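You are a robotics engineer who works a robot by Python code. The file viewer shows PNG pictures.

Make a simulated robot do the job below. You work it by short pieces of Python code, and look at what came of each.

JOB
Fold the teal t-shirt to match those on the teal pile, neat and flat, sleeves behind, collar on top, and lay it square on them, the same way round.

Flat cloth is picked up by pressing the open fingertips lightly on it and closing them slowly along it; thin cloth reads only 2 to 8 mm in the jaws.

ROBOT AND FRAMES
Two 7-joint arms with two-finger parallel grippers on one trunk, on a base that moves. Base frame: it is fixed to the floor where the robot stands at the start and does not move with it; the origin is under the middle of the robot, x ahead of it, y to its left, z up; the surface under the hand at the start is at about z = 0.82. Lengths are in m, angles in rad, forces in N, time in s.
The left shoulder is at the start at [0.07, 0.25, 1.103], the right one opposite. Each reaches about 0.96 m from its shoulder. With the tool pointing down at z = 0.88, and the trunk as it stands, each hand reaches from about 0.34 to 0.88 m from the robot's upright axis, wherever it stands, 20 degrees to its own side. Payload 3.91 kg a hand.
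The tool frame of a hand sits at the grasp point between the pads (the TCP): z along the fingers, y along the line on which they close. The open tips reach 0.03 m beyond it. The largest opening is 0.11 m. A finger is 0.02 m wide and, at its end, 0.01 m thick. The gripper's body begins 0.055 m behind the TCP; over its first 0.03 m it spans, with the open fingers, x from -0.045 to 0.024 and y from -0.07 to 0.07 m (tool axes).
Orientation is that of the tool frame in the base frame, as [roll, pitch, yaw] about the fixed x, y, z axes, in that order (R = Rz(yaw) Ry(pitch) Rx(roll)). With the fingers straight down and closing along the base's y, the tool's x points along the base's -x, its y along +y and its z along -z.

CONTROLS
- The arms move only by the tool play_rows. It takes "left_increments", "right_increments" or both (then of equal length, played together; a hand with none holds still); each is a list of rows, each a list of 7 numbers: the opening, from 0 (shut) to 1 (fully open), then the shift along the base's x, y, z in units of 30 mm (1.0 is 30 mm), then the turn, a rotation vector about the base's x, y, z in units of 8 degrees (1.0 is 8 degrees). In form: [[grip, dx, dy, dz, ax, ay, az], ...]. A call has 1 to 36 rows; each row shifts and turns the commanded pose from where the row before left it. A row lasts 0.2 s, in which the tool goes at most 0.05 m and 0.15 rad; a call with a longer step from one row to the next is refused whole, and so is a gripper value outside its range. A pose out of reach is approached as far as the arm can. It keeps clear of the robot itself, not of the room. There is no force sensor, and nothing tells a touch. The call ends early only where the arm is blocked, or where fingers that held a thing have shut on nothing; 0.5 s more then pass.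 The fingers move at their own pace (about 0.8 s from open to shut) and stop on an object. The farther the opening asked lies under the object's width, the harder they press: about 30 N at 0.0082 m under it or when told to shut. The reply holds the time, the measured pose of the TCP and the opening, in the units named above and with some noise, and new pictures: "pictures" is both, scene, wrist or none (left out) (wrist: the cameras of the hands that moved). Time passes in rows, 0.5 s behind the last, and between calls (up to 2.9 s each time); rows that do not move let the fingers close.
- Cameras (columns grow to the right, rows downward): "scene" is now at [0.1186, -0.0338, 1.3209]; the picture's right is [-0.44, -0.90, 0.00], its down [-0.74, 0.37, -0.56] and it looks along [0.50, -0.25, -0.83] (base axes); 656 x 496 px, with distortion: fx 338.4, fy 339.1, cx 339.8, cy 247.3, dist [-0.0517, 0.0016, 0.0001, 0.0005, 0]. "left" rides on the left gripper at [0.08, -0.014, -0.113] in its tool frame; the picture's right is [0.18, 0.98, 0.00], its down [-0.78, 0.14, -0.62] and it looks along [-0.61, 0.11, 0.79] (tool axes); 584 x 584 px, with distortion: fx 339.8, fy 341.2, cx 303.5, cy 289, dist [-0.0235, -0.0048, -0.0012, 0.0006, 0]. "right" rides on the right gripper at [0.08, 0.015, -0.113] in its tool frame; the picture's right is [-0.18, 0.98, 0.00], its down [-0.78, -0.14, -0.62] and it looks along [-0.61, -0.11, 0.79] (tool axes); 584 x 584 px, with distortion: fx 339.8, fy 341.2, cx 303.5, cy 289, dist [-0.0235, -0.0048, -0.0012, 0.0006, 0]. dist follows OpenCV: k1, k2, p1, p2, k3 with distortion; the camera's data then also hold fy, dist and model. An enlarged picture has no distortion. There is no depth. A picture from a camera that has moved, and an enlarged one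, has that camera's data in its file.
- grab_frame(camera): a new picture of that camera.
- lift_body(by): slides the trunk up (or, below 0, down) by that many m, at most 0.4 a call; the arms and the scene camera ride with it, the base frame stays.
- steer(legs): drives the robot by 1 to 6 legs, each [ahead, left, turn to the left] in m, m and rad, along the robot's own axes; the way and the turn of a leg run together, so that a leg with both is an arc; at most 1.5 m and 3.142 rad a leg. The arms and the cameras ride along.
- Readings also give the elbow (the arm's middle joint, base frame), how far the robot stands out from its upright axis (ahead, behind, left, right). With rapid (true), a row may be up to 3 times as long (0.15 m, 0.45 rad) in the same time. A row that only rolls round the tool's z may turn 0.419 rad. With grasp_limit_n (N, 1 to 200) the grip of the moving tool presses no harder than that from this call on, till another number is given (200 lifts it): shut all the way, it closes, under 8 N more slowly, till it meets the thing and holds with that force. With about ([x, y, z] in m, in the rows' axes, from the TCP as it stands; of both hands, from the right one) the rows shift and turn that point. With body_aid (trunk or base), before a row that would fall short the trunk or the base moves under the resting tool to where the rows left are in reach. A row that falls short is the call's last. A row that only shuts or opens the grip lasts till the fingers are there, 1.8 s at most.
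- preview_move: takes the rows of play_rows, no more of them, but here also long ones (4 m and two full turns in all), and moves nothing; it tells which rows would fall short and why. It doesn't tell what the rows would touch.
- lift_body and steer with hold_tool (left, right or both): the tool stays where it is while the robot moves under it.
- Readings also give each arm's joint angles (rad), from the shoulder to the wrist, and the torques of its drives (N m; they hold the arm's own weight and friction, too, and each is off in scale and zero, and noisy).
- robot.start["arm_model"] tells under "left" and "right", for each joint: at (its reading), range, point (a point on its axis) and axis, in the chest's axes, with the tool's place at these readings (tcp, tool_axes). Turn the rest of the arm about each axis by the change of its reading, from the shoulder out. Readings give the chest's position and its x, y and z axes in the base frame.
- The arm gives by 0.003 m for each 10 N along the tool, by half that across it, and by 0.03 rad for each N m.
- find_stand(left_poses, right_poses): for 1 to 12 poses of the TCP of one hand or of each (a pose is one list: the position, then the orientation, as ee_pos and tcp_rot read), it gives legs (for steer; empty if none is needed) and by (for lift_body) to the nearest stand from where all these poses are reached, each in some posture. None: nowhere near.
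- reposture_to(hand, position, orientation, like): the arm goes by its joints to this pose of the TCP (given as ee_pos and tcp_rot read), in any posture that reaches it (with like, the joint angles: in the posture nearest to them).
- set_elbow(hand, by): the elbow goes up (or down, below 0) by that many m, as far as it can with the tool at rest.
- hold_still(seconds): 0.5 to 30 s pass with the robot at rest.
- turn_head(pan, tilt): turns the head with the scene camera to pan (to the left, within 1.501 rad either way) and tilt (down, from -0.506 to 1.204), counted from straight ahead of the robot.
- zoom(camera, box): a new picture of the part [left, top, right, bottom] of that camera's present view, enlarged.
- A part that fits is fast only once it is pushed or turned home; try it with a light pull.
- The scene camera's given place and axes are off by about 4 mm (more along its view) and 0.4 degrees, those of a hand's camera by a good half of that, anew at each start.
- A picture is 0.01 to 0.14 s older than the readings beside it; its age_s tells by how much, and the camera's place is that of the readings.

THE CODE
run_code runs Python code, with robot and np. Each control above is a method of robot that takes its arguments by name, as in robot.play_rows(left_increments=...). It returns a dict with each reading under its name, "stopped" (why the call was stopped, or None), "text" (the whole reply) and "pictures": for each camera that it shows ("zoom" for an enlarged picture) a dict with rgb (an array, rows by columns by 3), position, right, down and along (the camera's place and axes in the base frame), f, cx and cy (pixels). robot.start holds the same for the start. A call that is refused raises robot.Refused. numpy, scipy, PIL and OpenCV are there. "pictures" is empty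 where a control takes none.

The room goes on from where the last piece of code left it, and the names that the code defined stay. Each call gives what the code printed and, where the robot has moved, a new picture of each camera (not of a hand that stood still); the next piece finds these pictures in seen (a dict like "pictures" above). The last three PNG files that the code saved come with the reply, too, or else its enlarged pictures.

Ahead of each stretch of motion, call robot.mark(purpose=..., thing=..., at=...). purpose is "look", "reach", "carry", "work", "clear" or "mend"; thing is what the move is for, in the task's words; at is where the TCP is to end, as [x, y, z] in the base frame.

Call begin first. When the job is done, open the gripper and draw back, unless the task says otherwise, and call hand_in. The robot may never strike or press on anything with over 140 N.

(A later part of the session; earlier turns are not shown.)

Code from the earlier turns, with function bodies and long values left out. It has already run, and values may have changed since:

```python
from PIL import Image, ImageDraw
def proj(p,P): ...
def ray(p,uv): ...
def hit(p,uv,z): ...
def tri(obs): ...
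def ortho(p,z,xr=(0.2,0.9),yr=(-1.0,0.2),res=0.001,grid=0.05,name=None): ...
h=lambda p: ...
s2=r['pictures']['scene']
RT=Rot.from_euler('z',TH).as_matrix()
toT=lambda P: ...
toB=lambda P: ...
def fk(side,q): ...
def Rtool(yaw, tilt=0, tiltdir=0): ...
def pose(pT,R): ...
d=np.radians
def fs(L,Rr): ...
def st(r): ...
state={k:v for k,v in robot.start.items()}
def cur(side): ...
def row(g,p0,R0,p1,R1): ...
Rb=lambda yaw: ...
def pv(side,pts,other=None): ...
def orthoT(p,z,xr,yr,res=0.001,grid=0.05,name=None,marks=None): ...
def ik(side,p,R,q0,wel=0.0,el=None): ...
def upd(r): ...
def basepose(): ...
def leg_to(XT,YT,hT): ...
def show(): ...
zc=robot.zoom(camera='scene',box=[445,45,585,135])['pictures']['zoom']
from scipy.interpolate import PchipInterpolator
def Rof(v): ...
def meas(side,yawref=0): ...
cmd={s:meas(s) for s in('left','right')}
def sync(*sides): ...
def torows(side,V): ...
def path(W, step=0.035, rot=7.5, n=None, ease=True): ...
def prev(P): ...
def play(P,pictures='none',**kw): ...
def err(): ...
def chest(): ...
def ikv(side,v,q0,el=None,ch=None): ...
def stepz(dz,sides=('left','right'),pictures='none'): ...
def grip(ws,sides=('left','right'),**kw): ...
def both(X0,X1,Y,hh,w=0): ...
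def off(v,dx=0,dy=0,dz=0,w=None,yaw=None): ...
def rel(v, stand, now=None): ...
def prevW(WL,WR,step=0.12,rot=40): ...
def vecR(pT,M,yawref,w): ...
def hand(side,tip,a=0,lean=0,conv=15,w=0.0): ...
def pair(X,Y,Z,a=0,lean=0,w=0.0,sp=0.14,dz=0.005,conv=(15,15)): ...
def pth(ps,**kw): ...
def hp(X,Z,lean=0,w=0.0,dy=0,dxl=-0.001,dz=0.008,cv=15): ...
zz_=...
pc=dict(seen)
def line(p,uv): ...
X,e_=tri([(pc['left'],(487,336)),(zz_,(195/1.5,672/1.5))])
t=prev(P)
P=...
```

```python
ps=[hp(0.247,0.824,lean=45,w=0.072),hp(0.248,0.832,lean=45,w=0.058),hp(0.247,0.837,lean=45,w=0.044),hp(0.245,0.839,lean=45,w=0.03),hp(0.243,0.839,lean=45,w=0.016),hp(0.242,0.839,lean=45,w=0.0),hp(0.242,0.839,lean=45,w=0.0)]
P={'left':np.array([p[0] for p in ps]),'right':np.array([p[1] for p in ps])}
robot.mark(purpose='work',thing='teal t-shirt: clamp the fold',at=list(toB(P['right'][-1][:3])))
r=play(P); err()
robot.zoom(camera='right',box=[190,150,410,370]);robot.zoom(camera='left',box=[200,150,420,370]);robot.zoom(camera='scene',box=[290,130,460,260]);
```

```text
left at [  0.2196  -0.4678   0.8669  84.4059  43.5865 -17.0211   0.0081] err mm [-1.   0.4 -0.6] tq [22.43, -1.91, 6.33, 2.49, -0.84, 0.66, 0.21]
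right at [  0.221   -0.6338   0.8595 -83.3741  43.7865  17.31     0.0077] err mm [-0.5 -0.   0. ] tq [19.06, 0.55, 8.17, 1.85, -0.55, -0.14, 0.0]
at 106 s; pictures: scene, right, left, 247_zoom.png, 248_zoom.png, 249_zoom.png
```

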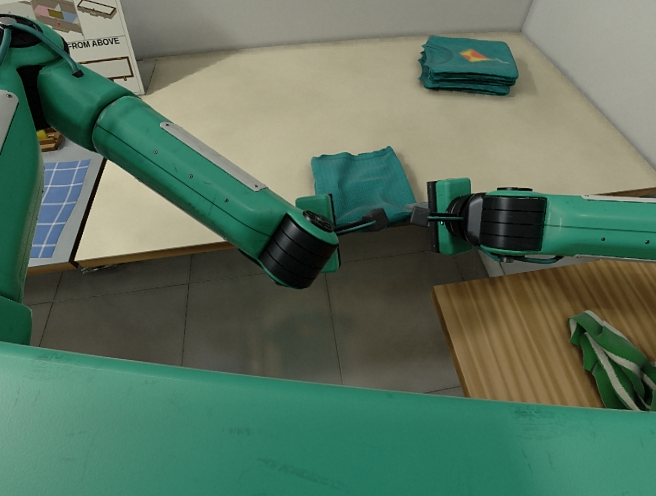

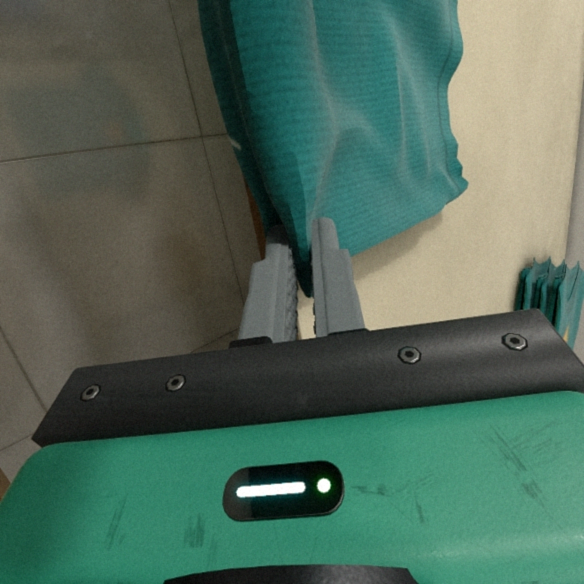

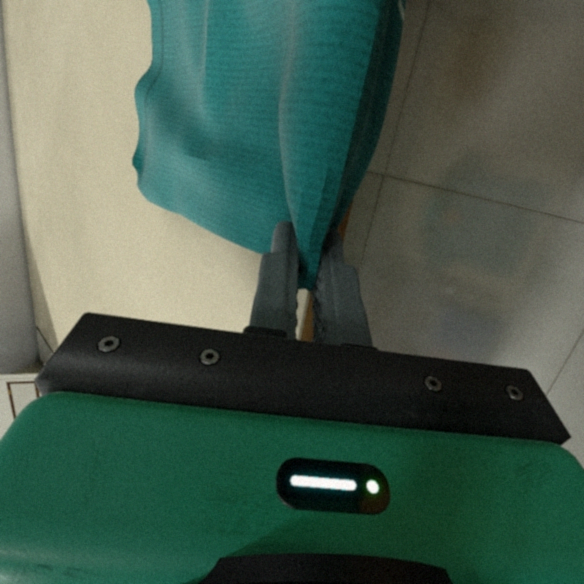

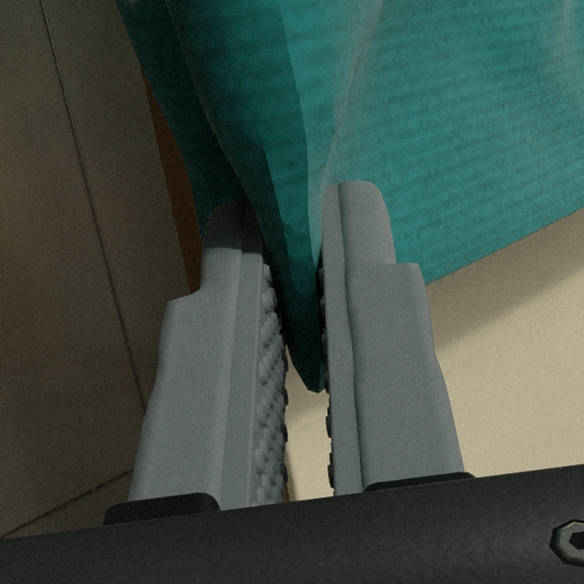

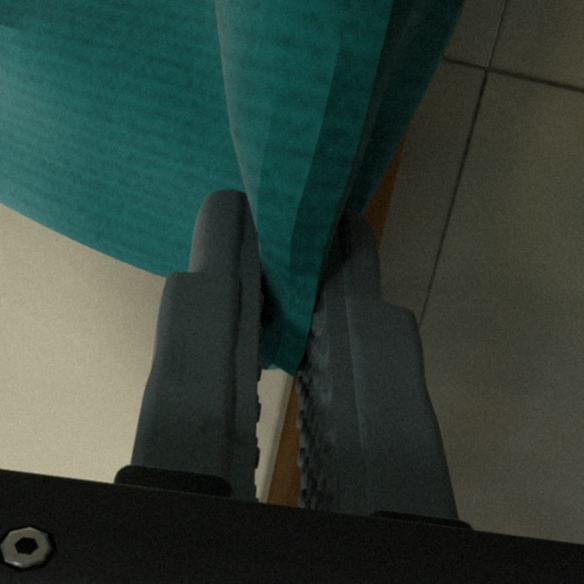

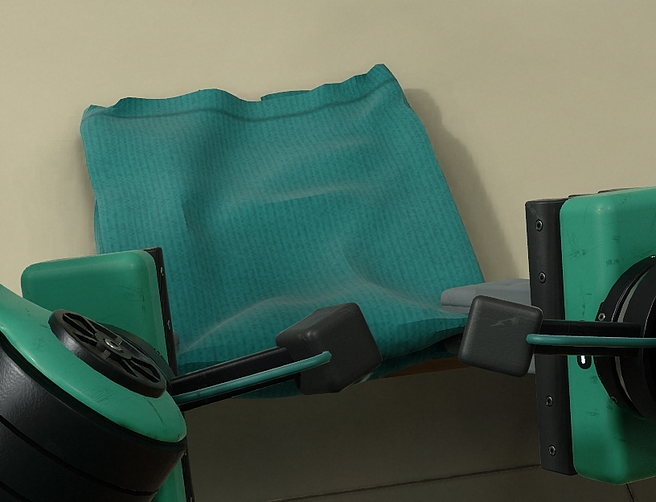

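```python
SP=0.150
def hq(X,Y,Z,a=0,lean=0,w=0.0,dz=0.007,conv=(15,15),sp=None):
    return pair(X,Y,Z,a,lean,w,sp or SP,dz,conv)
standP=np.array([0.18,-0.575,-55.])
uP=np.array([np.cos(d(-105)),np.sin(d(-105))]); N0=np.array([0.755,-0.799])
def lp(x,Z,lean=0,w=0.0,**k):
    c=N0+uP*x; return hq(c[0],c[1],Z,-105,lean,w,**k)
relp=lambda p,st:(rel(p[0],st),rel(p[1],st))
top=relp(lp(-0.04,1.125),standP); print(top)
lift=[hq(0.25,-0.551,0.92,0,38),hq(0.28,-0.545,1.01,0,20),hq(0.31,-0.50,1.10,-10,5)]
lay=[relp(p,standP) for p in [lp(-0.03,1.075),lp(0.04,1.06),lp(0.10,1.02),lp(0.15,0.965,-8),lp(0.19,0.915,-16),lp(0.22,0.882,-22),lp(0.27,0.885,0,0.04)]]
seq=lift+[top]+lay
print(prevW([p[0] for p in seq],[p[1] for p in seq]))
tp=lambda v:[*map(float,toB(v[:3])),*map(float,Rof(v).as_euler('xyz'))]
ps=[lp(-0.03,1.1),lp(0.22,0.882,-22)]
print(robot.find_stand(left_poses=[tp(p[0]) for p in ps],right_poses=[tp(p[1]) for p in ps])['text'])
```

```text
(array([  0.3921,  -0.1336,   1.161 ,  24.959 , -13.5991,  -6.3296,
         0.    ]), array([   0.242 ,   -0.2034,    1.154 , -155.041 ,   13.5991,    6.3296,
          0.    ]))
([1, 2, 3, 5, 6, 7, 8, 9, 10, 11, 12], "right hand would fall short: row 5, 6 (row 5: the arm would meet the robot's body; short by 0.024 m and 0.052 rad; another posture of the arm reaches the last pose; with body_aid the robot looks for a place from which the rows are in reach)")
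legs: None
by: None
at 106 s; pictures: scene
```

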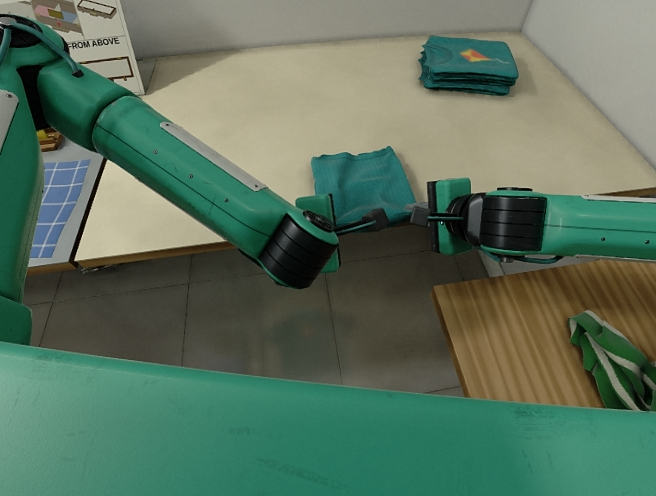

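```python
for standP in [(0.18,-0.575,-55),(0.19,-0.575,-50),(0.195,-0.58,-47),(0.18,-0.55,-52),(0.20,-0.57,-45)]:
  standP=np.array(standP,float)
  for l0 in (-15,):
    top=relp(lp(-0.04,1.125,l0),standP)
    lay=[relp(p,standP) for p in [lp(-0.03,1.075,l0),lp(0.04,1.06,l0),lp(0.10,1.02,l0),lp(0.15,0.965,-18),lp(0.19,0.915,-20),lp(0.22,0.882,-22),lp(0.24,0.885,-20,0.04),lp(0.28,0.885,0,0.04)]]
    seq=lift+[top]+lay
    print(standP,l0,prevW([p[0] for p in seq],[p[1] for p in seq]))
```

```text
[  0.18   -0.575 -55.   ] -15 ([1, 2, 3, 5, 6, 7, 8, 9, 10, 11, 12, 13], 'every row is in reach')
[  0.19   -0.575 -50.   ] -15 ([1, 2, 3, 5, 6, 7, 8, 9, 10, 11, 12, 13], 'every row is in reach')
[  0.195  -0.58  -47.   ] -15 ([1, 2, 3, 5, 6, 7, 8, 9, 10, 11, 12, 13], 'left hand would fall short: row 12 (row 12: joint 6 at its end (1 is at the shoulder); short by 0.005 m and 0.0 rad; another posture of the arm reaches the last pose; with body_aid the robot looks for a place from which the rows are in reach)')
[  0.18  -0.55 -52.  ] -15 ([1, 2, 3, 5, 6, 7, 8, 9, 10, 11, 12, 13], 'left hand would fall short: row 11, 12, 13 (row 11: joint 6 at its end (1 is at the shoulder); short by 0.007 m and 0.0 rad; another posture of the arm reaches the last pose; with body_aid the robot looks for a place from which the rows are in reach)')
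[  0.2   -0.57 -45.  ] -15 ([1, 2, 3, 5, 6, 7, 8, 9, 10, 11, 12, 13], 'left hand would fall short: row 11, 12, 13 (row 11: joint 4, 6 at its end (1 is at the shoulder); short by 0.013 m and 0.017 rad; another posture of the arm reaches the last pose; with body_aid the robot looks for a place from which the rows are in reach)')
at 106 s; pictures: scene
```

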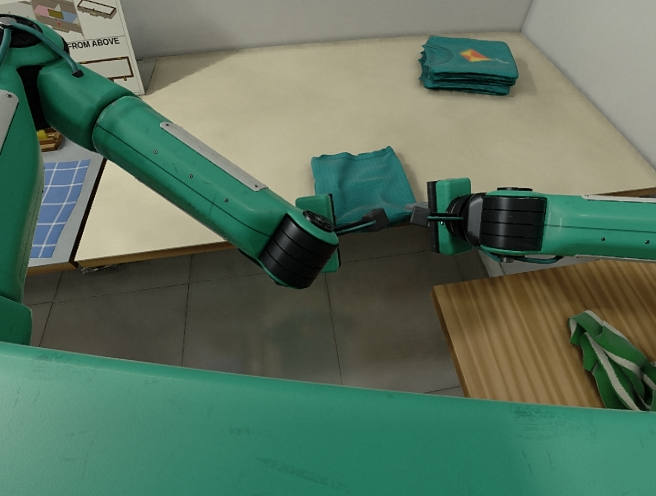

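```python
standP=np.array([0.185,-0.58,-53.])
def pathq(Q,step=0.03,rot=6.0,f=None,ease=True):
    f=f or (lambda q:hq(*q))
    Q=np.array(Q,float); dd=np.diff(Q,axis=0)
    c=np.maximum(np.maximum(np.linalg.norm(dd[:,:3],axis=1)/step,np.linalg.norm(dd[:,3:5],axis=1)/rot),1e-3); t=np.r_[0,np.cumsum(c)]
    F=PchipInterpolator(t,Q)(np.linspace(0,t[-1],500)); dd=np.diff(F,axis=0)
    u=np.r_[0,np.cumsum(np.maximum(np.linalg.norm(dd[:,:3],axis=1)/step,np.linalg.norm(dd[:,3:5],axis=1)/rot)+1e-9)]
    N=int(np.ceil(u[-1]+(2 if ease else 0))); w=np.ones(N)
    if ease and N>5: w[0]=w[-1]=0.35; w[1]=w[-2]=0.7
    uu=np.cumsum(w)/w.sum()*u[-1]
    G=np.stack([np.interp(uu,u,F[:,k]) for k in range(Q.shape[1])],1)
    ps=[f(g) for g in G]
    return {'left':np.array([p[0] for p in ps]),'right':np.array([p[1] for p in ps])}
c=N0+uP*(-0.04); tq=rel([c[0],c[1],1.125,-105,0,0,0],standP); print(tq)
Q=[[0.2415,-0.551,0.8395,0,45,0],[0.25,-0.551,0.92,0,38,0],[0.28,-0.545,1.01,0,20,0],[0.315,-0.50,1.105,-10,3,0],[0.33,-0.36,1.125,-38,-8,0],[tq[0],tq[1],1.125,tq[3],-15,0]]
P=pathq(Q,step=0.028,rot=6)
print(len(P['left']),P['left'][0]-cmd['left'],P['right'][0]-cmd['right'])
t=prev(P); print(t)
if t.startswith('every'):
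    robot.mark(purpose='carry',thing='folded teal t-shirt to the teal pile',at=list(toB(lp(0.22,0.882,-22)[1][:3])))
    r=play(P); err(); show()
```

```text
[  0.3179  -0.1876   1.125  -67.041    0.       0.       0.    ]
24 [ 0.0009 -0.      0.0093  0.0679 -0.429   0.0341  0.    ] [-0.0001  0.      0.0103 -0.0679 -0.429  -0.0341  0.    ]
every row is in reach
left at [  0.3969  -0.1595   1.1598  25.5618 -20.4431   7.5052   0.0077] err mm [-0.1  2.7 -0.2] tq [24.11, -10.23, 7.4, -4.57, -0.52, 0.46, 0.09]
right at [   0.2455   -0.2247    1.1518 -158.9676    8.7831   19.4823    0.0074] err mm [ 0.9  2.1 -1.2] tq [21.23, 8.75, 8.2, -3.9, 0.51, 0.11, 0.05]
left T [ 0.3969 -0.1595  1.1598] yaw 27.7 z [-0.348  0.128 -0.929] w 0.0077 q [2.344, 0.792, -2.196, 1.36, -0.935, 2.014, -1.981] elb [0.16 0.03 1.3 ]
right T [ 0.2455 -0.2247  1.1518] yaw -161.0 z [ 0.15   0.332 -0.931] w 0.0074 q [2.208, -0.222, -1.634, 1.319, -0.963, 1.166, 0.895] elb [ 0.08 -0.64  1.33]
base (array([-0.2507, -0.4024]), np.float64(-15.040958140559669)) chest z 1.1016 t 111.7 stopped None
at 112 s; pictures: scene, right, left
```

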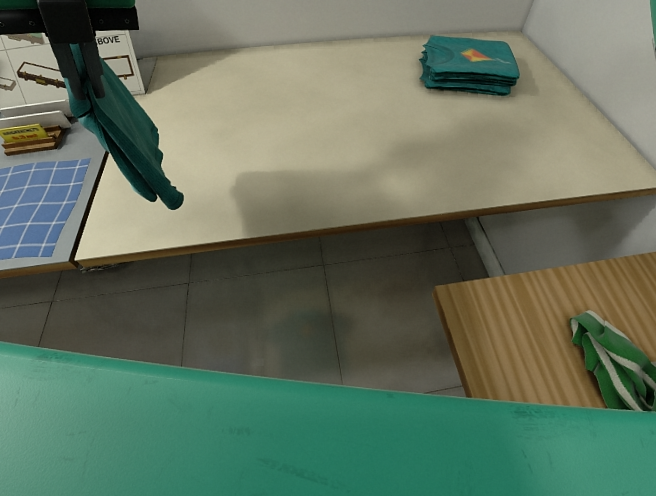

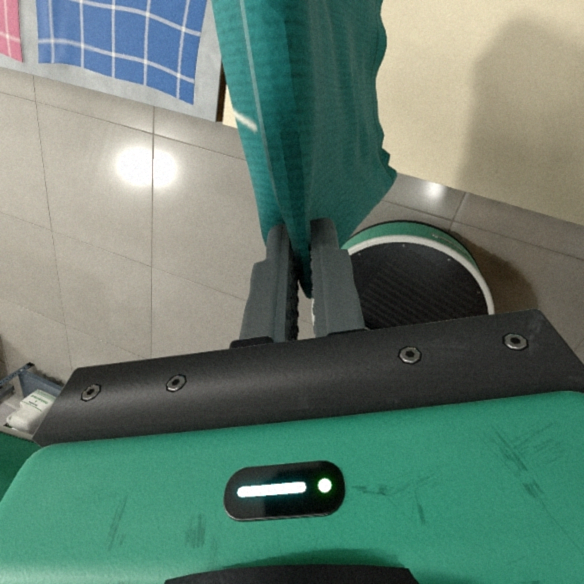

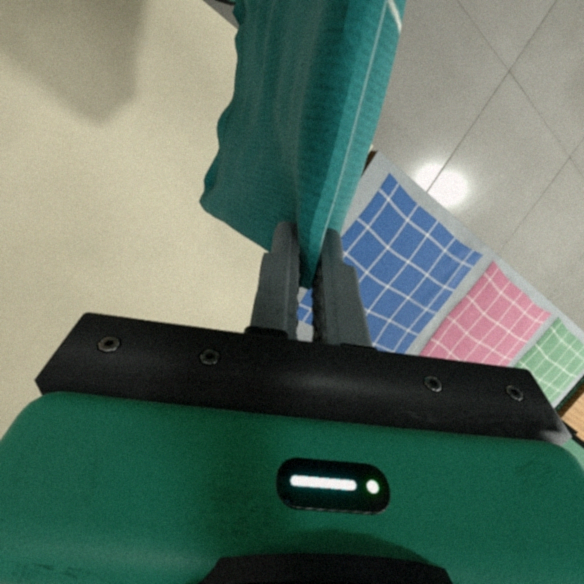

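```python
zh=robot.zoom(camera='scene',box=[30,40,230,230])['pictures']['zoom']; Image.fromarray(zh['rgb']).save('a.png')
upd(robot.turn_head(pan=0.42,tilt=0.72))
b,hh=basepose(); old=np.array([b[0],b[1],hh])
lg=leg_to(*standP); print(lg)
r=upd(robot.steer(legs=[lg]))
b,hh=basepose(); new=np.array([b[0],b[1],hh])
for s in cmd: cmd[s]=rel(cmd[s],old,new)
show(); err()
```

```text
[0.46900123595235843, 0.09829801541534969, -0.6625102613495844]
left T [ 0.8444 -0.786   1.1591] yaw -10.3 z [-0.197  0.317 -0.928] w 0.0077 q [2.346, 0.796, -2.196, 1.365, -0.935, 2.016, -1.977] elb [ 0.78 -0.49  1.3 ]
right T [ 0.6845 -0.744   1.152 ] yaw 160.7 z [ 0.324  0.17  -0.931] w 0.0074 q [2.213, -0.22, -1.632, 1.326, -0.963, 1.166, 0.904] elb [ 0.3  -0.96  1.33]
base (array([ 0.1872, -0.5756]), np.float64(-52.62698950114167)) chest z 1.1016 t 119.2 stopped None
left at [  0.8444  -0.786    1.1591 -12.3999 -11.5944  18.6217   0.0077] err mm [-2.5 -5.7 -0.9] tq [25.21, -9.38, 7.54, -3.98, -0.52, 0.25, 0.11]
right at [   0.6845   -0.744     1.152  -197.2831   19.006     9.9465    0.0074] err mm [-2.2 -5.4 -1. ] tq [21.01, 7.64, 8.28, -3.93, 0.46, 0.16, 0.05]
at 119 s; pictures: scene, right, left, a.png
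```

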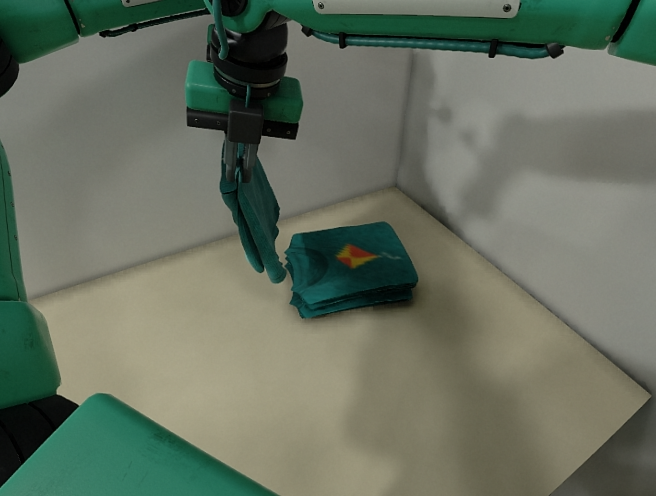

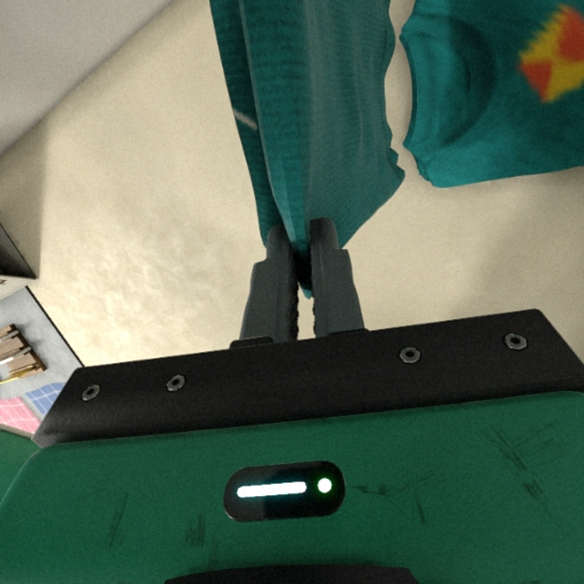

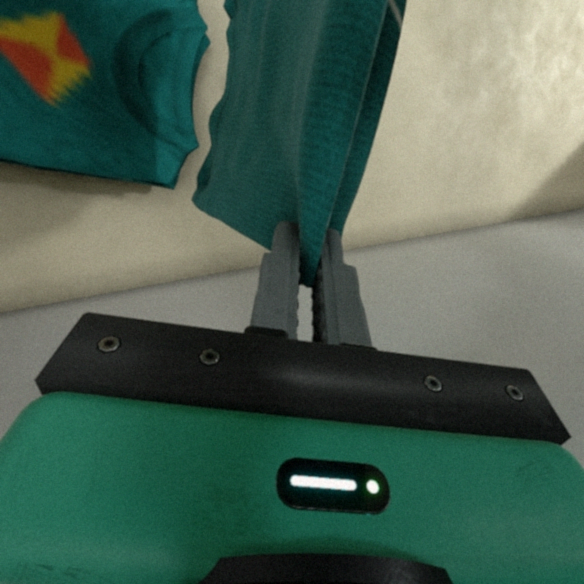

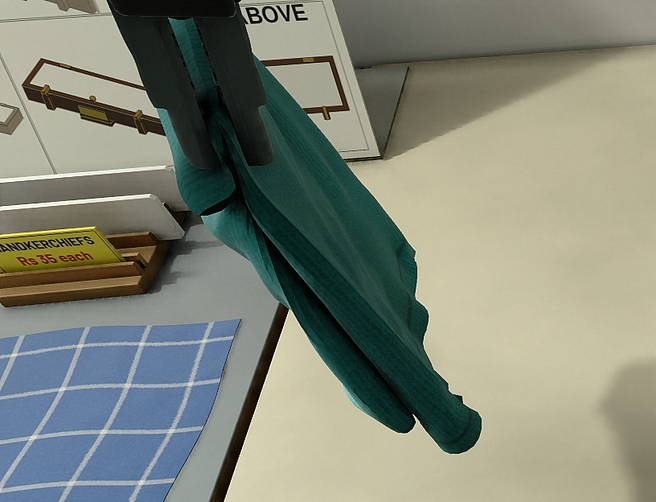

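```python
pc=dict(seen); sync()
zp2=robot.zoom(camera='scene',box=[270,205,430,330])['pictures']['zoom']; Image.fromarray(zp2['rgb']).resize((1312,1004),Image.LANCZOS).save('a.png')
zh=robot.zoom(camera='scene',box=[190,130,320,300])['pictures']['zoom']; Image.fromarray(zh['rgb']).resize((984,753),Image.LANCZOS).save('b.png')
ims=[orthoT(zp2,0.864,(0.58,0.90),(-1.10,-0.72),0.0006),orthoT(pc['right'],0.866,(0.58,0.90),(-1.10,-0.72),0.0006),orthoT(pc['left'],0.872,(0.58,0.90),(-1.10,-0.72),0.0006)]
Image.fromarray(np.hstack(ims)).save('c.png')
```

```text
at 121 s; pictures: a.png, b.png, c.png
```

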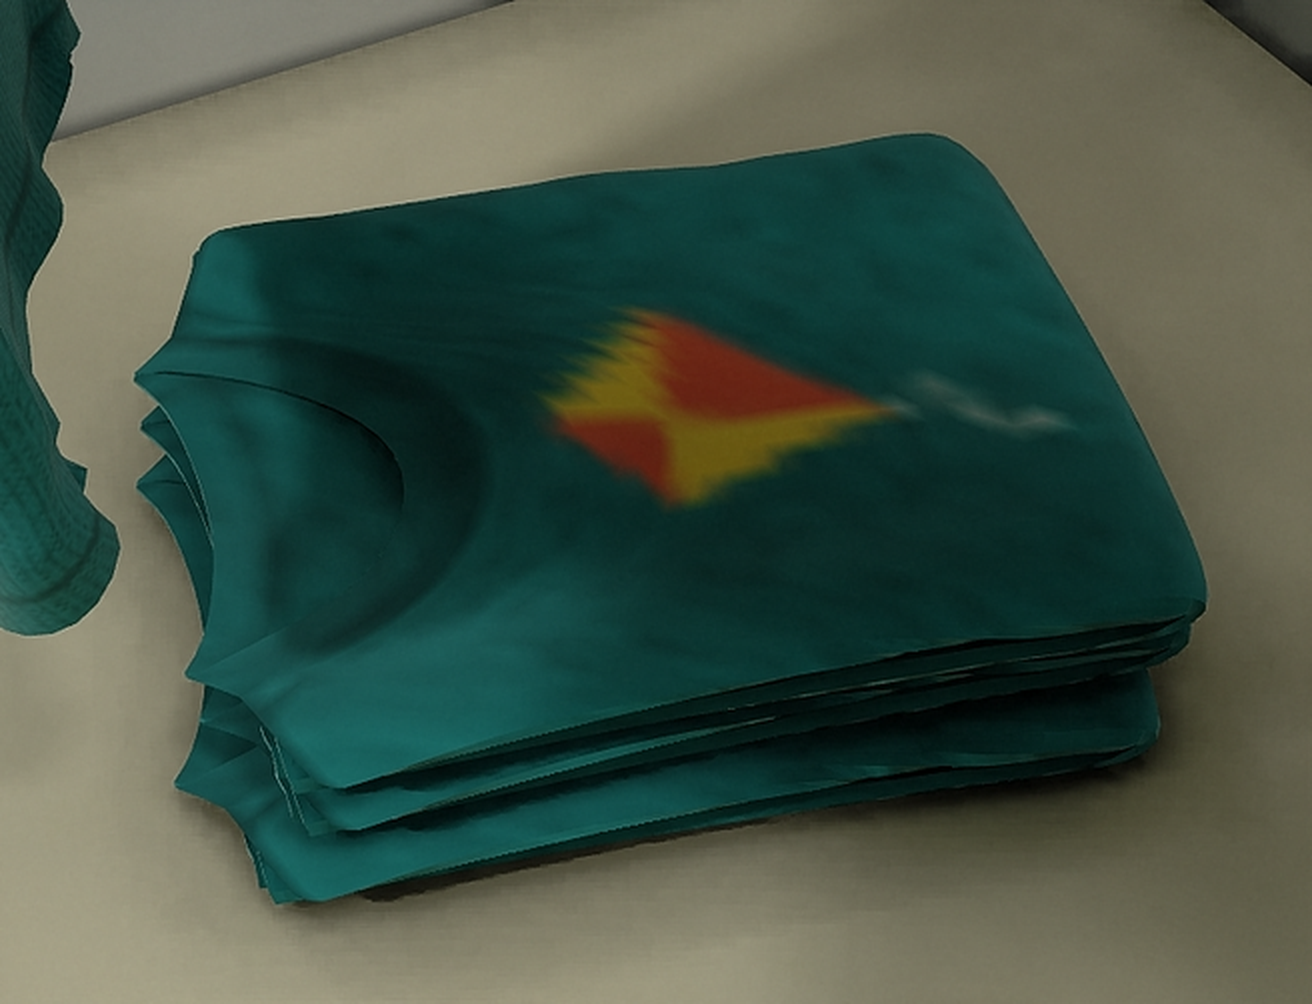

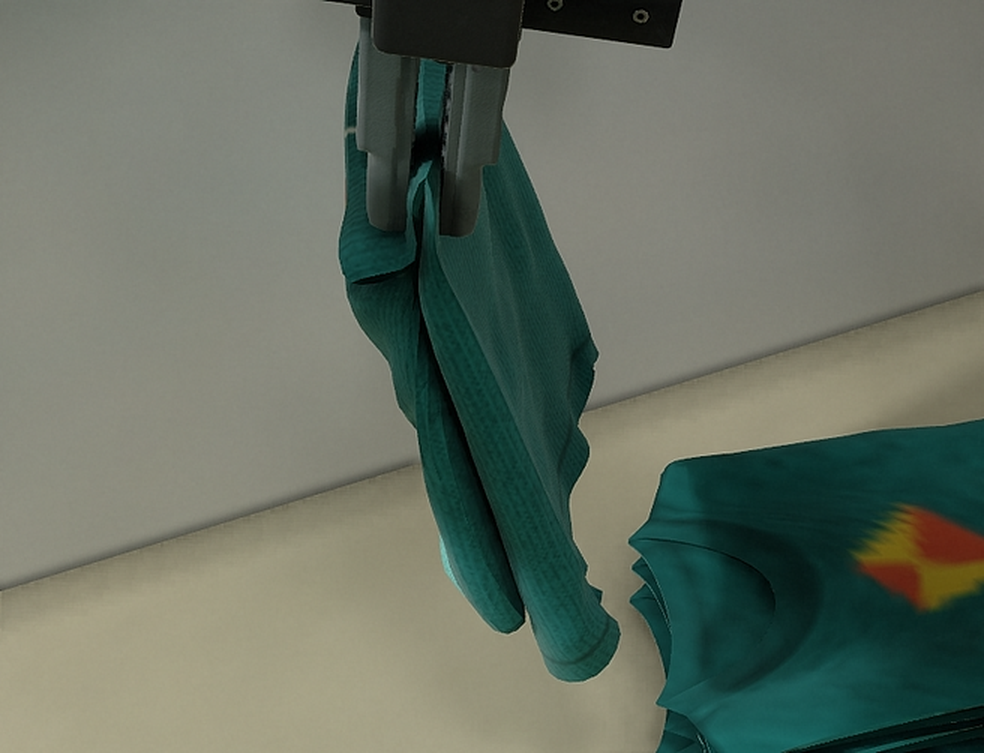

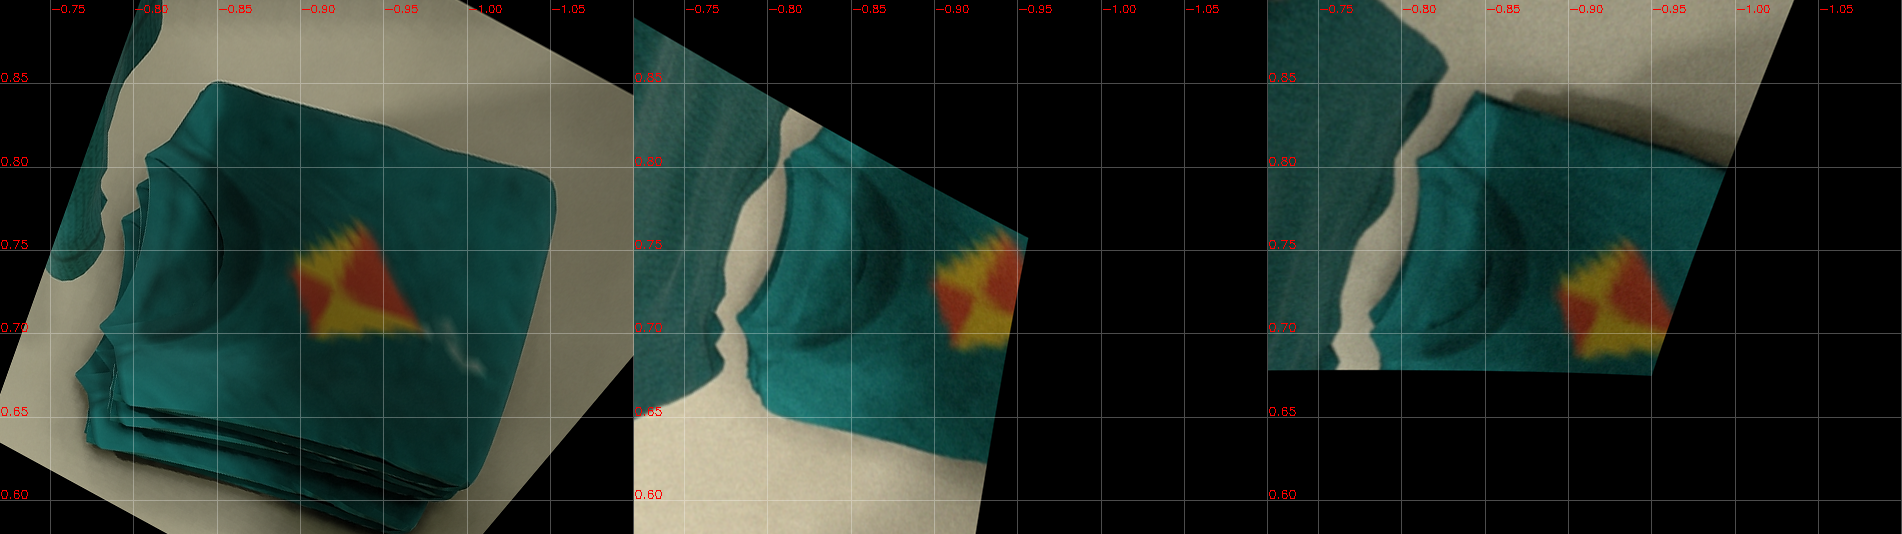

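```python
H2=lambda p:(p[0]/2,p[1]/2)
for nm,a,r_,l_,c_ in [('kite top',(540,402),(518,60),(91,72),(513,412)),('kite near',(680,510),(548,104),(55,12),(665,505)),('kite far',(636,306),(572,3),(52,106),(585,356)),('neck far',(134,376),(401,37),(199,147),(124,378)),('neck near',(186,676),(405,143),(209,38),(231,586))]:
    X,e_=tri([(zp2,H2(a)),(pc['right'],r_),(pc['left'],l_)]); X2,_=tri([(pc['right'],r_),(pc['left'],l_)]); X3,_=tri([(zp2,H2(a)),(zc,H2(c_))])
    print(nm,toT(X),toT(X2),toT(X3),e_)
X,e_=tri([(zp2,H2((278,903))),(zc,H2((258,815)))]); print('bottom corner',toT(X))
X,e_=tri([(zp2,H2((335,788))),(zc,H2((390,667)))]); print('top corner',toT(X))
X,e_=tri([(pc['scene'],(651,397)),(s2,(296,97))]); print('table corner',toT(X))
for zz in (0.858,0.864):
    C=toT(hit(zp2,[H2(p) for p in [(335,788),(215,232),(940,134),(1205,605),(134,376),(186,676),(1100,360)]],zz)); print(zz,C[:,:2])
```

```text
kite top [ 0.7345 -0.8929  0.8774] [ 0.7349 -0.8911  0.8949] [ 0.7409 -0.8924  0.8704] [array([ 6.7, -2.9]), array([-4.4,  3.1]), array([0.4, 1.8])]
kite near [ 0.6881 -0.9081  0.8737] [ 0.6909 -0.9055  0.8949] [ 0.689  -0.9042  0.8707] [array([ 9.6, -4.5]), array([-4.5,  3.1]), array([2.4, 3. ])]
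kite far [ 0.7584 -0.9366  0.8746] [ 0.7576 -0.9326  0.8968] [ 0.7646 -0.9344  0.8669] [array([10.2, -5. ]), array([-11. ,   5.2]), array([-2.1,  0.9])]
neck far [ 0.8051 -0.8092  0.864 ] [ 0.8064 -0.8101  0.8508] [ 0.8047 -0.8077  0.8638] [array([4.1, 0.3]), array([-3.4, -0.9]), array([-1. , -1.2])]
neck near [ 0.7082 -0.7813  0.8597] [ 0.7108 -0.7833  0.8845] [ 0.7019 -0.7795  0.8652] [array([ 0.8, -1.2]), array([-1.7,  2.6]), array([-1.8,  1.9])]
bottom corner [ 0.6665 -0.7835  0.818 ]
top corner [ 0.6528 -0.795   0.8685]
table corner [ 0.2512 -1.2101  0.8157]
0.858 [[ 0.662  -0.7978]
 [ 0.8579 -0.8516]
 [ 0.7982 -1.0557]
 [ 0.6125 -1.0056]
 [ 0.8128 -0.8093]
 [ 0.7092 -0.7811]
 [ 0.6959 -1.0369]]
0.864 [[ 0.6575 -0.796 ]
 [ 0.8509 -0.8492]
 [ 0.7919 -1.0508]
 [ 0.6085 -1.0013]
 [ 0.8063 -0.8075]
 [ 0.704  -0.7796]
 [ 0.6909 -1.0322]]
at 121 s; pictures: none, as the robot has not moved
```

```python
N0=np.array([0.7555,-0.7955])
def tipof(side):
    v=meas(side,cmd[side][3]); return v[:3]+0.03*(RT.T@Rof(v).as_matrix()[:,2])
tl,tr=tipof('left'),tipof('right'); mid=(tl+tr)/2; dv=tl-tr
print(tl,tr,np.linalg.norm(dv[:2]),'x',(mid[:2]-N0)@uP)
def q_(x,Z,lean,w=0.0,lat=0.0):
    c=N0+uP*x+np.array([-uP[1],uP[0]])*lat; return [c[0],c[1],Z,-105,lean,w]
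q0=[mid[0],mid[1],tr[2],np.degrees(np.arctan2(-dv[0],dv[1])),-15,0]; print(q0)
P=pathq([q0,q_(-0.02,1.087,-15),q_(0.04,1.07,-15),q_(0.105,1.022,-15)],step=0.022)
print(P['left'][0]-cmd['left'],P['right'][0]-cmd['right'])
t=prev(P); print(len(P['left']),t)
if t.startswith('every'):
    r=play(P); err(); show()
    zh=robot.zoom(camera='scene',box=[240,170,430,330])['pictures']['zoom']; Image.fromarray(zh['rgb']).resize((984,753),Image.LANCZOS).save('b.png')
```

```text
[ 0.8385 -0.7765  1.1313] [ 0.6943 -0.7389  1.1241] 0.14901803287173732 x -0.039305592427925896
[np.float64(0.7663571628625652), np.float64(-0.7577170244235789), np.float64(1.1240781512594706), np.float64(-104.62171370288425), -15, 0]
[-0.0005 -0.0017 -0.007  -0.3151  0.6399 -0.5992  0.    ] [-0.0007 -0.0017 -0.0069  0.5962 -0.6146  0.3768  0.    ]
11 every row is in reach
left at [  0.805   -0.9237   1.0571 -12.7574 -11.0183  18.3287   0.0077] err mm [-1.3  1.9  0.1] tq [30.74, -5.31, 7.04, -4.49, -0.38, 0.39, 0.08]
right at [   0.6459   -0.8813    1.0494 -196.7885   18.4469   10.1585    0.0074] err mm [-0.5  1.5 -0.6] tq [25.05, 4.15, 9.02, -3.58, 0.3, 0.13, -0.01]
left T [ 0.805  -0.9237  1.0571] yaw -10.7 z [-0.188  0.313 -0.931] w 0.0077 q [2.082, 0.527, -2.159, 1.189, -0.908, 1.812, -1.93] elb [ 0.76 -0.62  1.26]
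right T [ 0.6459 -0.8813  1.0494] yaw 161.2 z [ 0.315  0.173 -0.933] w 0.0074 q [2.037, 0.037, -1.784, 1.532, -1.089, 1.045, 0.777] elb [ 0.25 -1.07  1.28]
base (array([ 0.1836, -0.5794]), np.float64(-52.970764178220165)) chest z 1.1015 t 123.9 stopped None
at 124 s; pictures: scene, right, left, b.png
```

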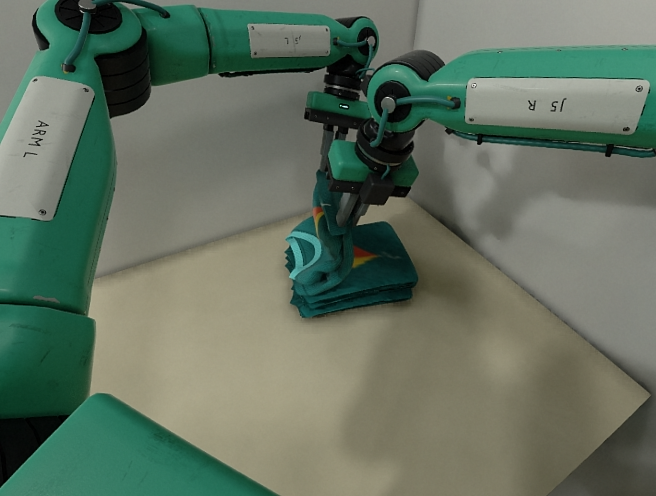

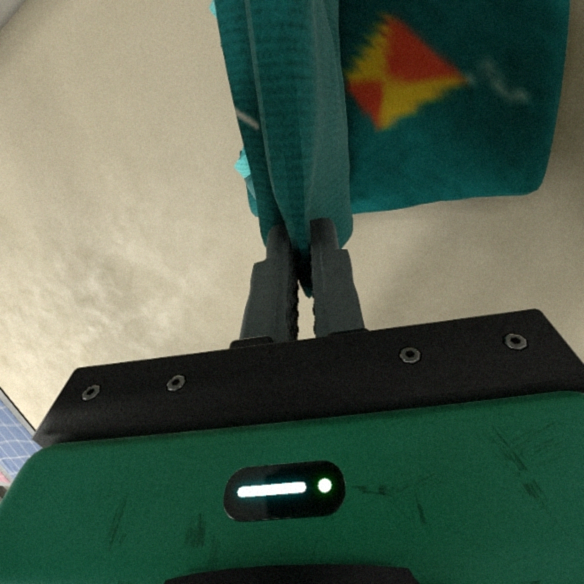

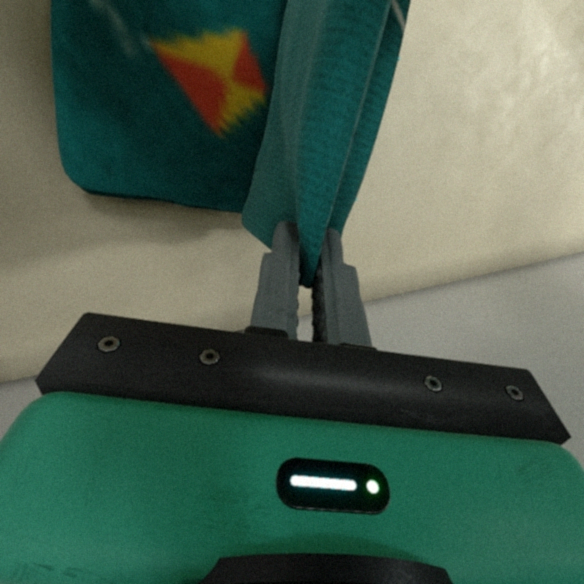

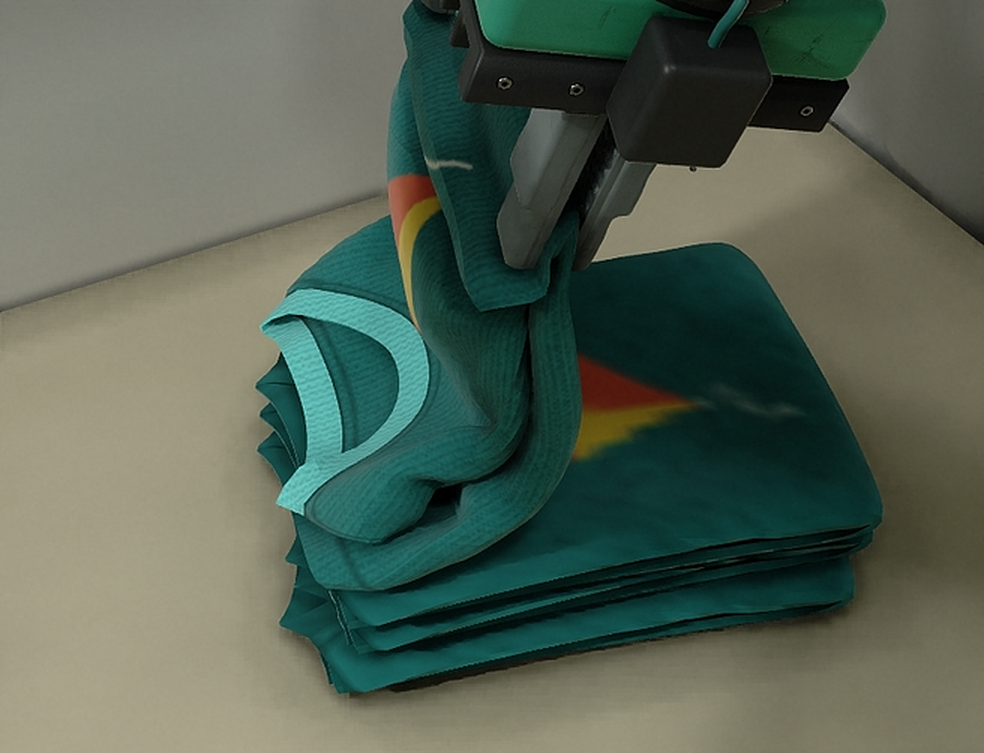

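```python
Qr=[q_(0.105,1.022,-15),q_(0.152,0.973,-18),q_(0.195,0.923,-20),q_(0.228,0.886,-22)]
P=pathq(Qr,step=0.02)
def track(side,V,q=None):
    q=np.array(q if q is not None else state[side+'_joint angles'],float); c,A=chest(); out=[]
    for v in V:
        q,e1,e2,pts=ikv(side,v,q); out.append((toT(A@pts[3]+c),q,e1))
    return out
for e in track('right',list(P['right'])+[hq(*q_(0.28,0.886,0))[1]])[::2]: print(e)
print(prev(P))
# wall position from the table's right edge
print(toT(hit(seen['scene'],[(397,186),(651,397),(520,290)],0.817)))
q,e1,e2,pts=ikv('right',cmd['right'],state['right_joint angles'],0.26); c,A=chest(); print(q,toT(A@pts[3]+c))
for e in track('right',list(P['right'])+[hq(*q_(0.28,0.886,0))[1]],q)[::2]: print(e)
```

```text
(array([ 0.2498, -1.0711,  1.2719]), array([ 2.0199,  0.0499, -1.7888,  1.5263, -1.089 ,  1.0415,  0.7588]), np.float64(6.896187269992234e-09))
(array([ 0.2398, -1.0874,  1.255 ]), array([ 1.9752,  0.094 , -1.809 ,  1.5428, -1.1045,  1.0099,  0.7238]), np.float64(1.0462029861300581e-08))
(array([ 0.2287, -1.1038,  1.2348]), array([ 1.9232,  0.1406, -1.8316,  1.552 , -1.1213,  0.9777,  0.6776]), np.float64(9.333722628480823e-09))
(array([ 0.2187, -1.1172,  1.2145]), array([ 1.8721,  0.1806, -1.8533,  1.5512, -1.1373,  0.9497,  0.628 ]), np.float64(9.203475660014338e-09))
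(array([ 0.2085, -1.1291,  1.193 ]), array([ 1.8182,  0.219 , -1.8694,  1.5392, -1.1467,  0.9266,  0.5687]), np.float64(1.1556118294408973e-08))
(array([ 0.1992, -1.1381,  1.1733]), array([ 1.7688,  0.2514, -1.8763,  1.5193, -1.1464,  0.9119,  0.5078]), np.float64(1.0642645992835237e-08))
(array([ 0.2173, -1.1141,  1.2254]), array([ 1.9093,  0.1756, -2.0337,  1.5377, -1.364 ,  0.9836,  0.6302]), np.float64(7.755464852494532e-08))
every row is in reach
[[ 0.9665 -1.2171  0.817 ]
 [ 0.251  -1.2075  0.817 ]
 [ 0.5158 -1.2036  0.817 ]]
[ 2.2786 -0.0556 -2.0869  1.5218 -0.6643  0.8262  0.5366] [ 0.2496 -1.0042  1.3534]
(array([ 0.2485, -1.0084,  1.3505]), array([ 2.2689, -0.0472, -2.0921,  1.5263, -0.6675,  0.8186,  0.5297]), np.float64(4.1468164057687006e-09))
(array([ 0.2435, -1.0281,  1.3357]), array([ 2.2211, -0.0081, -2.1164,  1.5428, -0.6834,  0.7853,  0.4946]), np.float64(1.0521758754988897e-08))
(array([ 0.238 , -1.0491,  1.3168]), array([ 2.1641,  0.0338, -2.1432,  1.552 , -0.7019,  0.7528,  0.4502]), np.float64(9.421357389212827e-09))
(array([ 0.2332, -1.0675,  1.2968]), array([ 2.1071,  0.0702, -2.1683,  1.5512, -0.7205,  0.726 ,  0.4044]), np.float64(9.251995047474728e-09))
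(array([ 0.2275, -1.0853,  1.2744]), array([ 2.0457,  0.1079, -2.1868,  1.5392, -0.735 ,  0.7075,  0.351 ]), np.float64(1.1484880019984205e-08))
(array([ 0.2212, -1.1003,  1.2529]), array([ 1.9885,  0.1429, -2.1943,  1.5193, -0.7421,  0.7003,  0.2969]), np.float64(1.0505034729306359e-08))
(array([ 0.2516, -1.0433,  1.3102]), array([ 2.1551, -0.0104, -2.4   ,  1.5377, -0.9137,  0.6816,  0.4434]), np.float64(1.0143597191271617e-07))
at 124 s; pictures: scene
```

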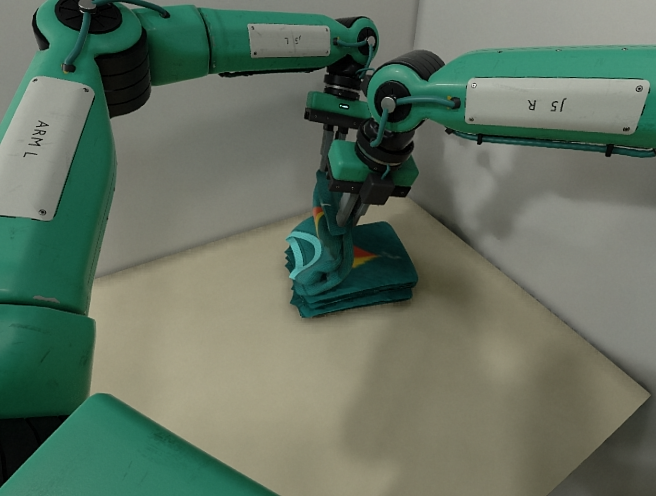

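```python
robot.mark(purpose='carry',thing='folded teal t-shirt onto the teal pile',at=list(toB(P['right'][-1][:3])))
r=upd(robot.set_elbow(hand='right',by=0.10)); print(r['text'][:200]); show(); err()
print(prev(P))
for e in track('right',list(P['right']))[::3]: print(e)
```

```text
t: 125.4
left_ee_pos: [0.9585, -0.7626, 1.0574]
left_tcp_rot: [2.866, -0.255, 3.136]
left_grip_width: 0.0077
left_joint angles: [2.08, 0.527, -2.159, 1.187, -0.908, 1.812, -1.93]
left_joint torques: [
left T [ 0.8051 -0.9231  1.0574] yaw -10.7 z [-0.188  0.313 -0.931] w 0.0077 q [2.08, 0.527, -2.159, 1.187, -0.908, 1.812, -1.93] elb [ 0.76 -0.62  1.26]
right T [ 0.6463 -0.8804  1.051 ] yaw 161.1 z [ 0.317  0.174 -0.932] w 0.0074 q [2.386, -0.12, -2.204, 1.531, -0.438, 0.756, 0.394] elb [ 0.25 -0.97  1.38]
base (array([ 0.1836, -0.5794]), np.float64(-52.970764178220165)) chest z 1.1015 t 125.4 stopped None
left at [  0.8051  -0.9231   1.0574 -12.7574 -11.0183  18.3287   0.0077] err mm [-1.2  2.5  0.4] tq [31.36, -5.78, 6.98, -4.54, -0.35, 0.42, 0.1]
right at [   0.6463   -0.8804    1.051  -196.8723   18.6061   10.1991    0.0074] err mm [-0.2  2.3  1. ] tq [20.57, 8.18, 5.12, -5.86, 0.19, 0.31, 0.01]
every row is in reach
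(array([ 0.2517, -0.9727,  1.3756]), array([ 2.3627, -0.1086, -2.2144,  1.525 , -0.4418,  0.754 ,  0.3787]), np.float64(7.67352742174511e-09))
(array([ 0.247 , -1.006 ,  1.3529]), array([ 2.2814, -0.05  , -2.2522,  1.547 , -0.4657,  0.7029,  0.3194]), np.float64(1.0213285891224901e-08))
(array([ 0.2428, -1.038 ,  1.324 ]), array([ 2.1904,  0.0054, -2.2908,  1.549 , -0.4936,  0.6605,  0.2514]), np.float64(9.571047463163825e-09))
(array([ 0.2361, -1.0689,  1.2895]), array([ 2.0908,  0.0643, -2.316 ,  1.5259, -0.5164,  0.6382,  0.1715]), np.float64(1.2841666217476227e-08))
at 125 s; pictures: scene
```

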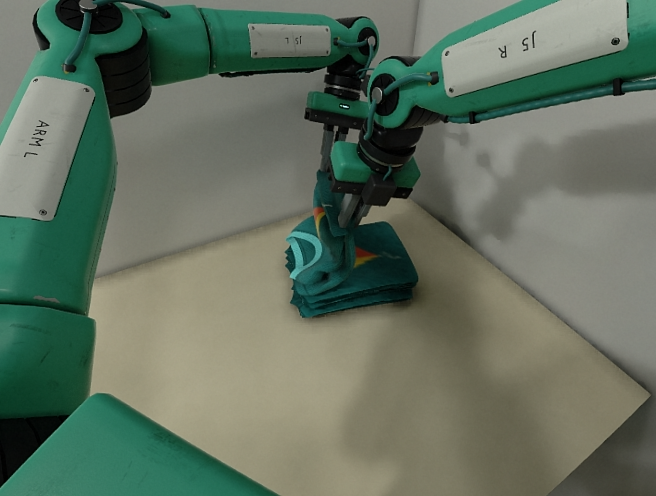

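```python
P=pathq([q_(0.105,1.022,-15),q_(0.152,0.973,-18),q_(0.195,0.925,-20),q_(0.224,0.892,-22)],step=0.02)
t=prev(P); print(len(P['left']),t)
if t.startswith('every'):
    r=play(P,pictures='both'); err(); show(); pc=r['pictures']
    zh=robot.zoom(camera='scene',box=[265,190,445,330])['pictures']['zoom']; Image.fromarray(zh['rgb']).resize((984,753),Image.LANCZOS).save('b.png')
    PM=[(0.656,-0.795),(0.849,-0.848),(0.790,-1.049),(0.607,-1.000),(0.804,-0.807),(0.702,-0.779)]
    ims=[orthoT(zh,0.882,(0.56,0.90),(-1.10,-0.72),0.0006,marks=PM),orthoT(pc['right'],0.885,(0.56,0.90),(-1.10,-0.72),0.0006,marks=PM),orthoT(pc['left'],0.892,(0.56,0.90),(-1.10,-0.72),0.0006,marks=PM)]
    Image.fromarray(np.hstack(ims)).save('c.png')
```

```text
11 every row is in reach
left at [  0.7735  -1.0409   0.9285 -11.8028  -9.3555  25.1588   0.0077] err mm [-1.2  2.8  2.6] tq [32.83, -3.14, 4.06, -4.39, -0.27, -1.07, 0.09]
right at [   0.6134   -0.9988    0.92   -197.7615   20.492    16.9287    0.0081] err mm [-1.4  2.1  1.1] tq [24.71, 3.12, 4.45, -3.92, -0.31, 0.64, -0.05]
left T [ 0.7735 -1.0409  0.9285] yaw -8.9 z [-0.157  0.423 -0.892] w 0.0077 q [1.752, 0.147, -2.176, 0.668, -0.946, 1.838, -2.014] elb [ 0.7  -0.77  1.16]
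right T [ 0.6134 -0.9988  0.92  ] yaw 159.4 z [ 0.345  0.285 -0.894] w 0.0081 q [2.08, 0.079, -2.318, 1.534, -0.513, 0.628, 0.154] elb [ 0.23 -1.08  1.29]
base (array([ 0.1836, -0.5793]), np.float64(-52.970764178220165)) chest z 1.1018 t 128.2 stopped None
at 128 s; pictures: scene, right, left, b.png, c.png
```

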